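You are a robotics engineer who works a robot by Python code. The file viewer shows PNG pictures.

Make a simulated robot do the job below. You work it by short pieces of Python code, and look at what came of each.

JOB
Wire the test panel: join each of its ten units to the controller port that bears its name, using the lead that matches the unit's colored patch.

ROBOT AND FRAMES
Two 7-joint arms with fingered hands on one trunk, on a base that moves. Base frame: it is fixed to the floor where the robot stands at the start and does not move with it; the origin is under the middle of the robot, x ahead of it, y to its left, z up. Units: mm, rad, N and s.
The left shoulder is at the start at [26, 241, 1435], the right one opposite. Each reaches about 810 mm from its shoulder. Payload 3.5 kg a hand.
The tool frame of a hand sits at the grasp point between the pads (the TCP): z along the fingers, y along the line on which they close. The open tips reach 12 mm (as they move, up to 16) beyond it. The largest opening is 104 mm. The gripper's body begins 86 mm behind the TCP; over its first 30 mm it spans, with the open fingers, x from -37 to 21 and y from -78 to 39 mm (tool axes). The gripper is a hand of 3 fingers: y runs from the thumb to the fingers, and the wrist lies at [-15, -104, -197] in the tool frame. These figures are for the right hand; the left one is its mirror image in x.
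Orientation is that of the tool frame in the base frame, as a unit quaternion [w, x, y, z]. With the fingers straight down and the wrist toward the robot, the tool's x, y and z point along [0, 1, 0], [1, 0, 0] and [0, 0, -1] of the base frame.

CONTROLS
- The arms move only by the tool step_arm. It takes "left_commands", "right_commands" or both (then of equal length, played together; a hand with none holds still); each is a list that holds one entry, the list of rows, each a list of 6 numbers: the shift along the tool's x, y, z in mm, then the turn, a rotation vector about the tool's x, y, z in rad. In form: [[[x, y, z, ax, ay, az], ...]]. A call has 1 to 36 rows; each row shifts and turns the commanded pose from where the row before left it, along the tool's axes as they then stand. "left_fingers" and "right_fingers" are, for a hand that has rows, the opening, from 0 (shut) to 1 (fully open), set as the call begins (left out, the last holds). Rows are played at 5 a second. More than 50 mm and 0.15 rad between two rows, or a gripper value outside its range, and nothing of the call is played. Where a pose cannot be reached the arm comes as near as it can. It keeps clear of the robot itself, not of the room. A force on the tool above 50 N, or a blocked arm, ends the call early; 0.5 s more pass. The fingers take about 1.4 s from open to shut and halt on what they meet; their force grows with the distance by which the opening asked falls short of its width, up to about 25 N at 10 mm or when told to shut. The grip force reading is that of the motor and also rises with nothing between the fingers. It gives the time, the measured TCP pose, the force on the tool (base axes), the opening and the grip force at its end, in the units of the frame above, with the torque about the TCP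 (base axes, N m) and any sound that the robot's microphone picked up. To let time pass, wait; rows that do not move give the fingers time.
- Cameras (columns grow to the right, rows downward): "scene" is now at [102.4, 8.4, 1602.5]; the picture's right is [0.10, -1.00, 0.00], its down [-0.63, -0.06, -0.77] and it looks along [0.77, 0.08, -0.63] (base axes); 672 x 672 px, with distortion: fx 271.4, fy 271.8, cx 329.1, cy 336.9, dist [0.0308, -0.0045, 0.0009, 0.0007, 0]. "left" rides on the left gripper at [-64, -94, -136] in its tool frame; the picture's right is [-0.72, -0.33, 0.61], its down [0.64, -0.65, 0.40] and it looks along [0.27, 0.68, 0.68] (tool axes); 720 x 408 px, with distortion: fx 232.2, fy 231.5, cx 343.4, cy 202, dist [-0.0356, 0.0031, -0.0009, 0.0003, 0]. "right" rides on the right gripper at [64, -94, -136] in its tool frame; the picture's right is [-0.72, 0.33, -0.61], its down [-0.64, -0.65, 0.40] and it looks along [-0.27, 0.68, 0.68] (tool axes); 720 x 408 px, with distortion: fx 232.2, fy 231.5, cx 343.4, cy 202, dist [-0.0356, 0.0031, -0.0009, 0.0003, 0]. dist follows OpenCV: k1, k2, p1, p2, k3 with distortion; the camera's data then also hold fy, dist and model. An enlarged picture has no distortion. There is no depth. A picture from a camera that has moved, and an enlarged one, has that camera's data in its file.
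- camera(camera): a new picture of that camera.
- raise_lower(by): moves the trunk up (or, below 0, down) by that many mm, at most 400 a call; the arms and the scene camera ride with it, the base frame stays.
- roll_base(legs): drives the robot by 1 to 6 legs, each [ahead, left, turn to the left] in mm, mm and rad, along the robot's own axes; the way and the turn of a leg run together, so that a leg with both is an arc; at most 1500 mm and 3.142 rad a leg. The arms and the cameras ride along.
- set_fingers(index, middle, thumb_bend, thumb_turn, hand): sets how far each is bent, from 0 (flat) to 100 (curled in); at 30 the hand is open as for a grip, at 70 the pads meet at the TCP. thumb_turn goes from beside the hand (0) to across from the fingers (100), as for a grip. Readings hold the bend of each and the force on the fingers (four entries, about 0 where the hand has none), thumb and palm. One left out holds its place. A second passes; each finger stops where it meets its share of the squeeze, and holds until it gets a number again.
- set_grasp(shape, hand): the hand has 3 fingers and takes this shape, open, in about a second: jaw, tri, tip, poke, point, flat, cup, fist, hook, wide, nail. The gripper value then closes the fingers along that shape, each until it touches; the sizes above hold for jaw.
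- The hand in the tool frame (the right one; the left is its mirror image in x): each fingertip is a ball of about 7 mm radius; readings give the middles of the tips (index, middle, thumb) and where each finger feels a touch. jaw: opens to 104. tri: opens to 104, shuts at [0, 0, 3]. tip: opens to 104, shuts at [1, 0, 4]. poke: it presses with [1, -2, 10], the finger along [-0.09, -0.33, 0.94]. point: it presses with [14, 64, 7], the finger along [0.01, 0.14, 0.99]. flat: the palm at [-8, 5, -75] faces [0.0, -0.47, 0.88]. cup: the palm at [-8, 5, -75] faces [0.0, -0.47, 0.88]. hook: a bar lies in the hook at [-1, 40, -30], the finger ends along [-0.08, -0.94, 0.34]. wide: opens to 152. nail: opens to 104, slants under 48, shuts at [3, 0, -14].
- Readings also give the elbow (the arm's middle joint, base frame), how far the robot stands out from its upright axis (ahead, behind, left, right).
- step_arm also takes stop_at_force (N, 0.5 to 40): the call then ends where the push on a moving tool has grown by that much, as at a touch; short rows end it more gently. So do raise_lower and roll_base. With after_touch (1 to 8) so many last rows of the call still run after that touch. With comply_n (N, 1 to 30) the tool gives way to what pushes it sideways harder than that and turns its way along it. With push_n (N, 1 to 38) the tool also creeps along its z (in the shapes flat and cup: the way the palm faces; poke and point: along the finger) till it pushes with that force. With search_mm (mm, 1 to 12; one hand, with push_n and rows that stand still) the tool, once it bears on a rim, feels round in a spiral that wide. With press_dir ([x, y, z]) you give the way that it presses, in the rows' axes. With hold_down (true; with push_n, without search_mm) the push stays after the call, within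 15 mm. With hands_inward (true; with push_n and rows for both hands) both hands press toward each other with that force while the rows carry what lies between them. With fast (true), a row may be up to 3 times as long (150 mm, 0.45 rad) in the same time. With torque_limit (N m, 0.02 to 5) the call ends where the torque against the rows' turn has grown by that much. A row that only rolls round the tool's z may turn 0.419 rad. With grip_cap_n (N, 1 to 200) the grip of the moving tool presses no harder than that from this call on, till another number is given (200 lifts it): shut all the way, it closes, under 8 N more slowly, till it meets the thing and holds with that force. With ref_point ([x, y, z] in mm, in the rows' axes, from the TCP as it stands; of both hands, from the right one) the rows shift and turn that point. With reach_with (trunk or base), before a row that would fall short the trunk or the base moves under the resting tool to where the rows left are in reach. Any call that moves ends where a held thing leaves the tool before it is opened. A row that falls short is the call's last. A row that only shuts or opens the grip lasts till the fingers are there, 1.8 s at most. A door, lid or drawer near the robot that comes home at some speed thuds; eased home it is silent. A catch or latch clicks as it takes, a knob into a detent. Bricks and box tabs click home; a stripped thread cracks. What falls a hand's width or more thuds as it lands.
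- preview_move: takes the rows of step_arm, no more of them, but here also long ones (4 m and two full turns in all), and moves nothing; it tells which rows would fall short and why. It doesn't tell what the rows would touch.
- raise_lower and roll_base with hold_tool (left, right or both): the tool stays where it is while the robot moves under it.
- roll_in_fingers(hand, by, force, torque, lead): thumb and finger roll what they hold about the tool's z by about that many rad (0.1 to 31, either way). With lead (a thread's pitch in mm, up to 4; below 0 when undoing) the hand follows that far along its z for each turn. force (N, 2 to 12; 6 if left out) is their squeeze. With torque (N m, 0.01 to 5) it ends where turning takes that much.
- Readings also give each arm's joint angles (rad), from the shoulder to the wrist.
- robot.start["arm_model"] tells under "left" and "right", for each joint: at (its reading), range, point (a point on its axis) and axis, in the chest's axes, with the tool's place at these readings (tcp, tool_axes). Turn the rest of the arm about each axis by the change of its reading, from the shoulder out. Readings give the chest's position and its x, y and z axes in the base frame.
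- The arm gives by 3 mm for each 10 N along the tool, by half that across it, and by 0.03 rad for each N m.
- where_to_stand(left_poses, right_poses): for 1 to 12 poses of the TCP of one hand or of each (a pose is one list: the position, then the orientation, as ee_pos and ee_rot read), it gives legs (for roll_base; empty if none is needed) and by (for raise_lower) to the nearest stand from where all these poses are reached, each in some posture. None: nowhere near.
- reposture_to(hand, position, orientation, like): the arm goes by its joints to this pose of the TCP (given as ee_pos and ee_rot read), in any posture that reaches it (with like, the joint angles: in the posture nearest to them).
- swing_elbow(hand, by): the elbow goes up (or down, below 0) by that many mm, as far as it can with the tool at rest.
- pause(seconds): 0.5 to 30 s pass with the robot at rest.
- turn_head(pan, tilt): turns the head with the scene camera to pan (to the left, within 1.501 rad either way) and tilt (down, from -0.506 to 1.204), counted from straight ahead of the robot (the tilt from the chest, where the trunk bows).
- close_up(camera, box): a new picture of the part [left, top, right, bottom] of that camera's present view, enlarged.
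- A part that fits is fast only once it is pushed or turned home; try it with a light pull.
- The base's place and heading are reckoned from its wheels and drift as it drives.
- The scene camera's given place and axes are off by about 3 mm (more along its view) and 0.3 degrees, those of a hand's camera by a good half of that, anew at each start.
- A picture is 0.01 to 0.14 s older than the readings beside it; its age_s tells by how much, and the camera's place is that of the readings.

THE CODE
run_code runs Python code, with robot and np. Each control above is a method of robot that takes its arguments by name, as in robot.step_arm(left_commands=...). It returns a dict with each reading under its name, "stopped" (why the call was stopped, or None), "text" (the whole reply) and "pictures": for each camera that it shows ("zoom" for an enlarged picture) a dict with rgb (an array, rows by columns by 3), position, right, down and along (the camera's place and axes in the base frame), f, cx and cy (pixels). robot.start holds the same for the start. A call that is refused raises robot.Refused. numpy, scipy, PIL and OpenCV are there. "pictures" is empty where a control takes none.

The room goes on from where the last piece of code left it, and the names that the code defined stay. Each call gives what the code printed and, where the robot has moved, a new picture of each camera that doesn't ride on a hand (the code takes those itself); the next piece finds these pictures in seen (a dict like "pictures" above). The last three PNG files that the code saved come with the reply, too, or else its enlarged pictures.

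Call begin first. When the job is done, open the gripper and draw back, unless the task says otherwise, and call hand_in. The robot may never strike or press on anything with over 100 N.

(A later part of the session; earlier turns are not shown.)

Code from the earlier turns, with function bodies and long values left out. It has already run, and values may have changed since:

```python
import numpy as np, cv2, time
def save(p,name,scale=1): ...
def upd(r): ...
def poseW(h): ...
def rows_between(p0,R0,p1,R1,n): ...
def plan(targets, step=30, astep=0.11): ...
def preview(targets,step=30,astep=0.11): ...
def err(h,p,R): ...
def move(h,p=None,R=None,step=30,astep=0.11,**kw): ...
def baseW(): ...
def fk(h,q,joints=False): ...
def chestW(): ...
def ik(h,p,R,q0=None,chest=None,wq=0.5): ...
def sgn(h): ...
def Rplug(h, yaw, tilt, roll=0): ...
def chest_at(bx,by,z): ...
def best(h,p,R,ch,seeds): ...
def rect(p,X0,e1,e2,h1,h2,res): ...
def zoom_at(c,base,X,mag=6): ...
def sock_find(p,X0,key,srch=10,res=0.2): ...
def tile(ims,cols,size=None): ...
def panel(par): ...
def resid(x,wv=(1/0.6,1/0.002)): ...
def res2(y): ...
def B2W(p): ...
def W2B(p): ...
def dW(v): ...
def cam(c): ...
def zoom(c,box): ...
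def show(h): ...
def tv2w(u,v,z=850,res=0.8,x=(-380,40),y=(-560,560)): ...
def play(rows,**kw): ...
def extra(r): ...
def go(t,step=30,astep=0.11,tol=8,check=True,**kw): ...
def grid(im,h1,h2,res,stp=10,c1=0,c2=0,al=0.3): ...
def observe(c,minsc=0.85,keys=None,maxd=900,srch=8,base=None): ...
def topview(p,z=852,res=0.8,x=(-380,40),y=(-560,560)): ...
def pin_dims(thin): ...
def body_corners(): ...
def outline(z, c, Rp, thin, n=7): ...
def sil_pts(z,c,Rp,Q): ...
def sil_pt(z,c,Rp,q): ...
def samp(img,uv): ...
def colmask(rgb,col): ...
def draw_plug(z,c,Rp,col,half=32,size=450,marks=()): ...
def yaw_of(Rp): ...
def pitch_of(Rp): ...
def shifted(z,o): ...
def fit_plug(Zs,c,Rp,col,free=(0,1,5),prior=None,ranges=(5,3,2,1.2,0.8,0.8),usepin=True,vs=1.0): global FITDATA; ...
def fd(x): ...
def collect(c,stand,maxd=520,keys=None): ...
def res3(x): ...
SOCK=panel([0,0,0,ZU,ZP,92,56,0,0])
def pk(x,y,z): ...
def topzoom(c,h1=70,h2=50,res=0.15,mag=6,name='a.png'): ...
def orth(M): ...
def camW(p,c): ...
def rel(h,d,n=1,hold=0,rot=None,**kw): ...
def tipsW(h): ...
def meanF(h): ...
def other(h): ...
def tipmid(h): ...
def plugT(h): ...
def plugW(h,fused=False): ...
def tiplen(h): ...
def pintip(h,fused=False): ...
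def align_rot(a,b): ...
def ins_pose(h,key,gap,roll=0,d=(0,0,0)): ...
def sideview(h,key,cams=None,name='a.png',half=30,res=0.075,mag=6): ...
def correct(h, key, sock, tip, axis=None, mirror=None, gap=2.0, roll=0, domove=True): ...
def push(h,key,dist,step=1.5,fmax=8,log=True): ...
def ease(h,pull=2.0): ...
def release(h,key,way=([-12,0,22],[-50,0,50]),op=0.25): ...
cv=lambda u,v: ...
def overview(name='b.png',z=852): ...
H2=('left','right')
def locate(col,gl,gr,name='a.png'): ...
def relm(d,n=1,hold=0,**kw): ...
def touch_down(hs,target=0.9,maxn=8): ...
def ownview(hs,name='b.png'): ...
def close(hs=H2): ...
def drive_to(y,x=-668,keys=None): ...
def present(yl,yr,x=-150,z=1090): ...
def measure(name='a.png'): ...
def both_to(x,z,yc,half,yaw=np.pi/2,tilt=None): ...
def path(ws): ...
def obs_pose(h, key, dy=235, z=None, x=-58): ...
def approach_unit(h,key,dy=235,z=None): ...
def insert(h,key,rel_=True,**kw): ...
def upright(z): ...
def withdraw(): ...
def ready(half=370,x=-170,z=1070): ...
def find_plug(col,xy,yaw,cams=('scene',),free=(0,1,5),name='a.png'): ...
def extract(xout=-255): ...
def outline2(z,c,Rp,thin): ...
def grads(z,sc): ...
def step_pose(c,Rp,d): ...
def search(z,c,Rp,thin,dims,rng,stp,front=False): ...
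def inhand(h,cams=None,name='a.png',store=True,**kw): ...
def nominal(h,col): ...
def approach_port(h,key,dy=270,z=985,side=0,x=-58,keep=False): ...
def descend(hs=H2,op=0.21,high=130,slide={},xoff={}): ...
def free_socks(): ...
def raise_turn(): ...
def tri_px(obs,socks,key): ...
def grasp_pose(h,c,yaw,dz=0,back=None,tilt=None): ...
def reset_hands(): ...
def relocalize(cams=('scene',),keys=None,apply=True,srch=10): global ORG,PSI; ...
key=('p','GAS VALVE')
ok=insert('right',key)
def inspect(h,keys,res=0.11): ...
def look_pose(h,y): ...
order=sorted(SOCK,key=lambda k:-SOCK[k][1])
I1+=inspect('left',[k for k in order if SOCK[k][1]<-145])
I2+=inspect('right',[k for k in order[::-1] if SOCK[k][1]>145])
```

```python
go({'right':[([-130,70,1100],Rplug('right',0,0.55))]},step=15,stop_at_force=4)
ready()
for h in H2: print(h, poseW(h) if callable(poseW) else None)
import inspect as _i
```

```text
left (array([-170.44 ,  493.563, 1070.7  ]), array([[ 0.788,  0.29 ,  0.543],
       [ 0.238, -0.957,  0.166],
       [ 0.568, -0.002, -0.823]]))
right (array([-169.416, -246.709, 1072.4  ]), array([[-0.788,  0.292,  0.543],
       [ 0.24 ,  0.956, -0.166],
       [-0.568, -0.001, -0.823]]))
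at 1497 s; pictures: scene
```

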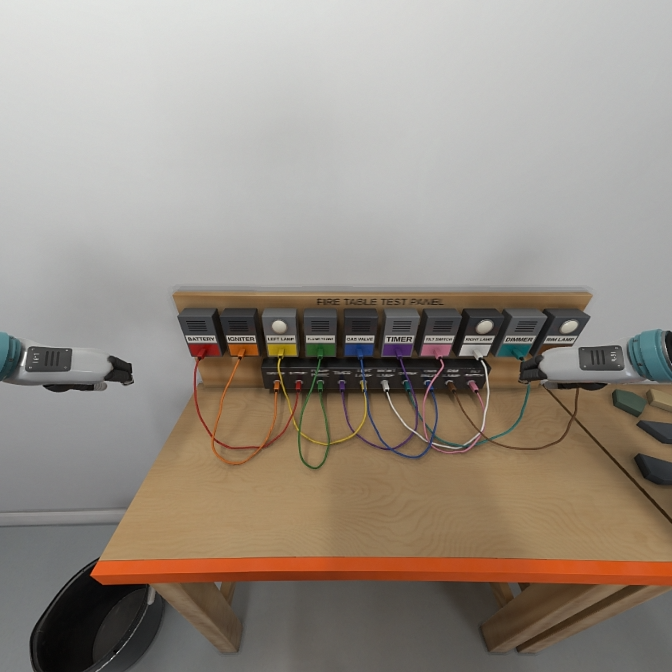

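```python
from PIL import Image
r=robot.close_up(camera='scene',box=[255,345,385,405]); Image.fromarray(r['pictures']['zoom']['rgb']).save('a.png')
r=robot.close_up(camera='scene',box=[370,345,500,405]); Image.fromarray(r['pictures']['zoom']['rgb']).save('b.png')
r=robot.close_up(camera='scene',box=[170,290,600,490]); Image.fromarray(r['pictures']['zoom']['rgb']).save('c.png')
print(SOCK)
import inspect as _insp_mod
```

```text
{('u', 'BATTERY'): array([   0.   ,  414.   , 1013.903]), ('u', 'IGNITER'): array([   0.   ,  322.   , 1013.903]), ('u', 'LEFT LAMP'): array([   0.   ,  230.   , 1013.903]), ('u', 'FLAME PROBE'): array([   0.   ,  138.   , 1013.903]), ('u', 'GAS VALVE'): array([   0.   ,   46.   , 1013.903]), ('u', 'TIMER'): array([   0.   ,  -46.   , 1013.903]), ('u', 'TILT SWITCH'): array([   0.   , -138.   , 1013.903]), ('u', 'RIGHT LAMP'): array([   0.   , -230.   , 1013.903]), ('u', 'DIMMER'): array([   0.   , -322.   , 1013.903]), ('u', 'RIM LAMP'): array([   0.   , -414.   , 1013.903]), ('p', 'IGNITER'): array([  0.   , 252.   , 908.903]), ('p', 'BATTERY'): array([  0.   , 196.   , 908.903]), ('p', 'FLAME PROBE'): array([  0.   , 140.   , 908.903]), ('p', 'TIMER'): array([  0.   ,  84.   , 908.903]), ('p', 'LEFT LAMP'): array([  0.   ,  28.   , 908.903]), ('p', 'RIGHT LAMP'): array([  0.   , -28.   , 908.903]), ('p', 'DIMMER'): array([  0.   , -84.   , 908.903]), ('p', 'GAS VALVE'): array([   0.   , -140.   ,  908.903]), ('p', 'RIM LAMP'): array([   0.   , -196.   ,  908.903]), ('p', 'TILT SWITCH'): array([   0.   , -252.   ,  908.903])}
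at 1497 s; pictures: a.png, b.png, c.png
```

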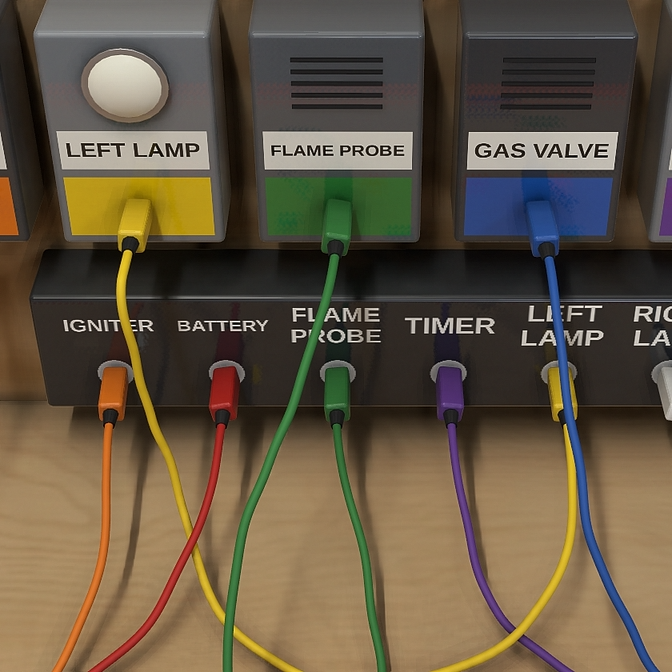

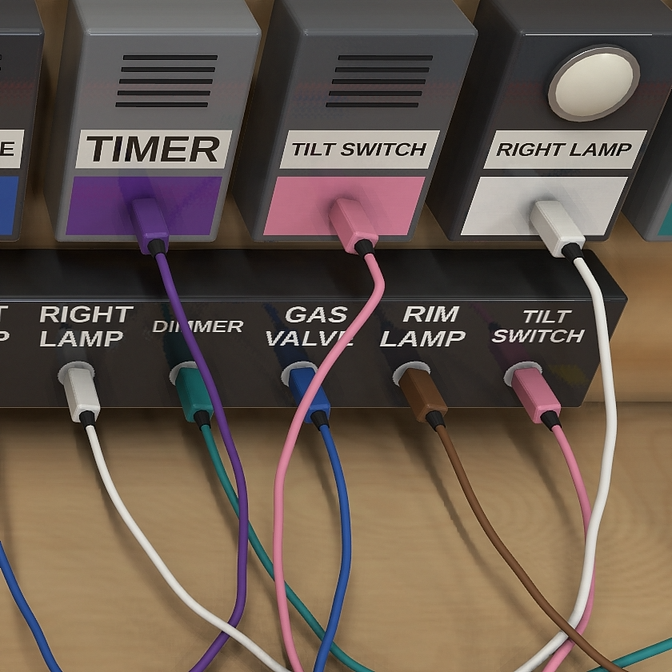

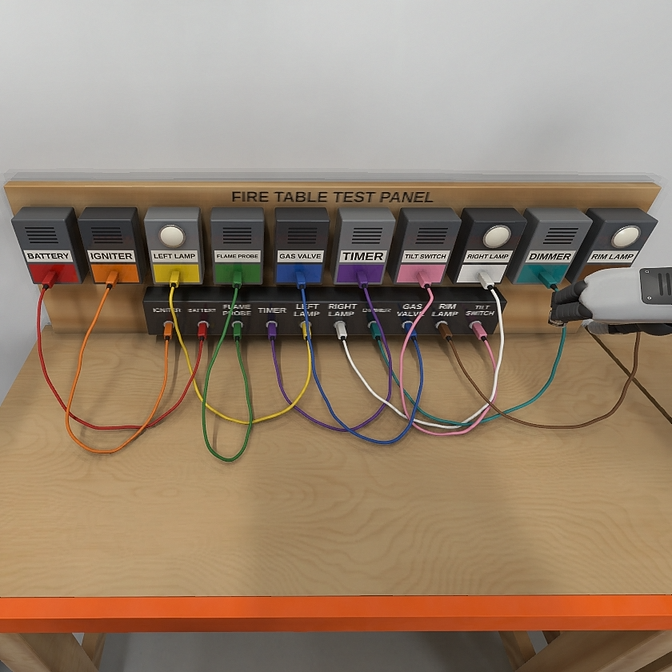

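```python
r=relm({h:[0,0,0] for h in H2},hold=7,left_fingers=1,right_fingers=1)
r=robot.close_up(camera='scene',box=[175,305,275,385]); Image.fromarray(r['pictures']['zoom']['rgb']).save('a.png')
r=robot.roll_base(legs=[[-150,0,0]]); upd(r); print(r['stopped']); print(r['text'][:1500])
```

```text
None
time_s: 1505.4
left_ee_pos: [389.3, 544.1, 1071.2]
left_ee_rot: [-0.097, 0.903, 0.31, 0.282]
left_wrist_force: [-1.2, -0.3, 0.1]
left_torque: [0.05, -0.06, 0.0]
left_opening: 91.3
left_grip_force: 0.0
left_shape: tip
left_bend: [31.0, 93.0, 35.0, 98.0]
left_finger forces: [0.0, 0.1, 0.0, 0.1, 0.1, 0.0]
left_fingertips: [[0.5, 58.0, 1.7], [8.6, -3.7, -46.5], [-0.6, -58.6, 1.2]]
left_joint angles: [0.497, 0.937, 0.091, 1.937, 1.354, -1.412, -1.108]
left_elbow: [23.5, 523.6, 1082.2]
right_ee_pos: [656.2, -145.9, 1073.6]
right_ee_rot: [0.298, -0.033, 0.954, 0.008]
right_wrist_force: [-0.3, 0.0, -0.1]
right_torque: [0.03, -0.01, -0.03]
right_opening: 91.6
right_grip_force: 0.1
right_shape: tip
right_bend: [31.0, 93.0, 34.0, 97.0]
right_finger forces: [0.0, 0.0, 0.0, 0.0, 0.1, 0.0]
right_fingertips: [[0.0, 57.7, 2.5], [-9.3, -4.7, -46.5], [-0.4, -59.0, 1.7]]
right_joint angles: [0.511, 0.93, 0.086, 1.937, 1.346, -1.422, -1.101]
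right_elbow: [373.8, -375.6, 1081.5]
trunk travel left (down, up): [-329.0, 425.0]
robot x, y, heading: [58.4, 21.2, 0.37]
stands out: [530.0, 240.0, 557.0, 556.0]
chest position: [88.5, 31.2, 1235.8]
chest axes: [[0.9283, 0.3575, -0.1025], [-0.3594, 0.9332, 0.0], [0.0956, 0.0369, 0.9947]]
head pan, tilt: [0.0, 0.602]
at 1505 s; pictures: scene, a.png
```

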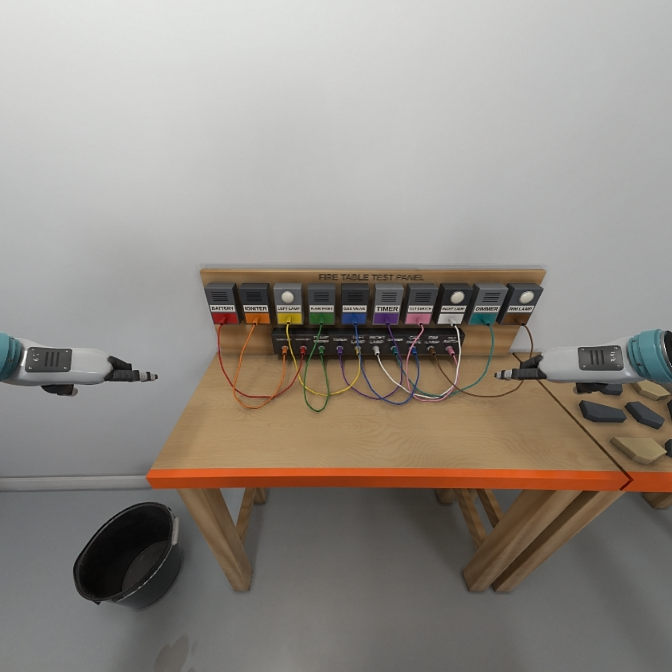

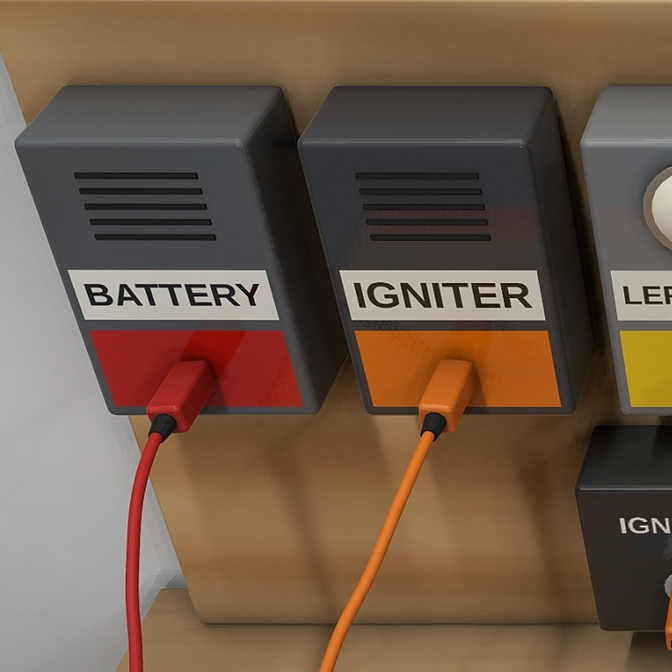

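```python
r=robot.pause(seconds=5); print(r['stopped'], [l for l in r['text'].splitlines() if 'sound' in l.lower()])
r=robot.close_up(camera='scene',box=[460,272,555,345]); Image.fromarray(r['pictures']['zoom']['rgb']).save('a.png')
r=robot.close_up(camera='scene',box=[195,255,555,425]); Image.fromarray(r['pictures']['zoom']['rgb']).save('b.png')
```

```text
None []
at 1513 s; pictures: scene, a.png, b.png
```

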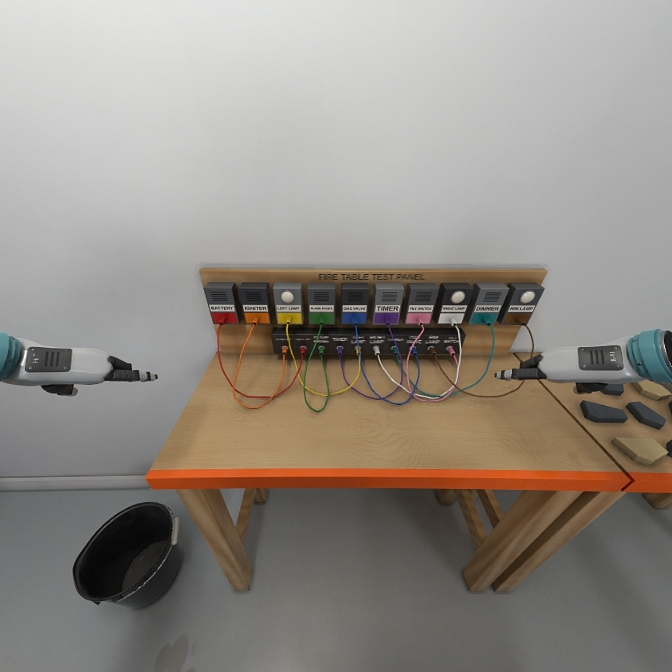

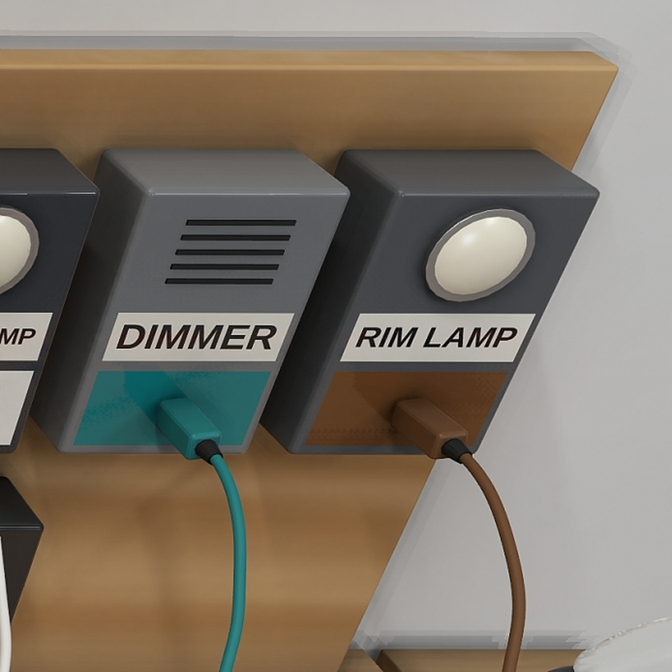

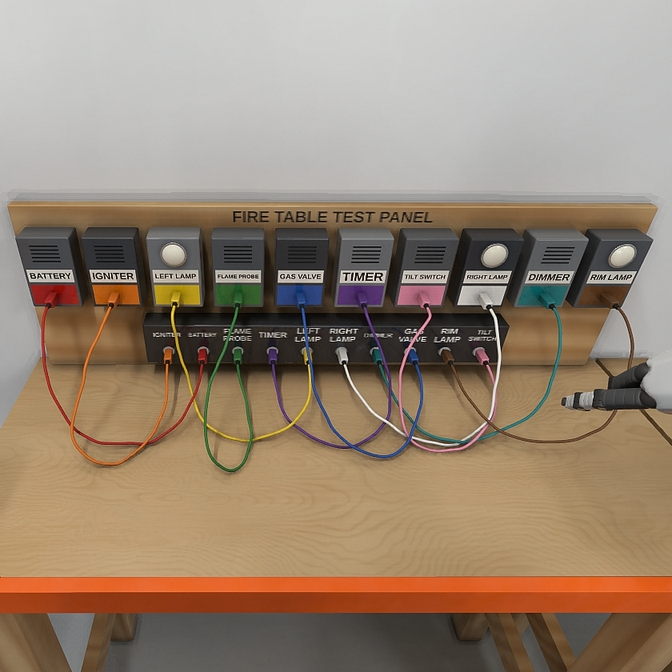

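Request:
hand_in()

```text
Handed in.
```

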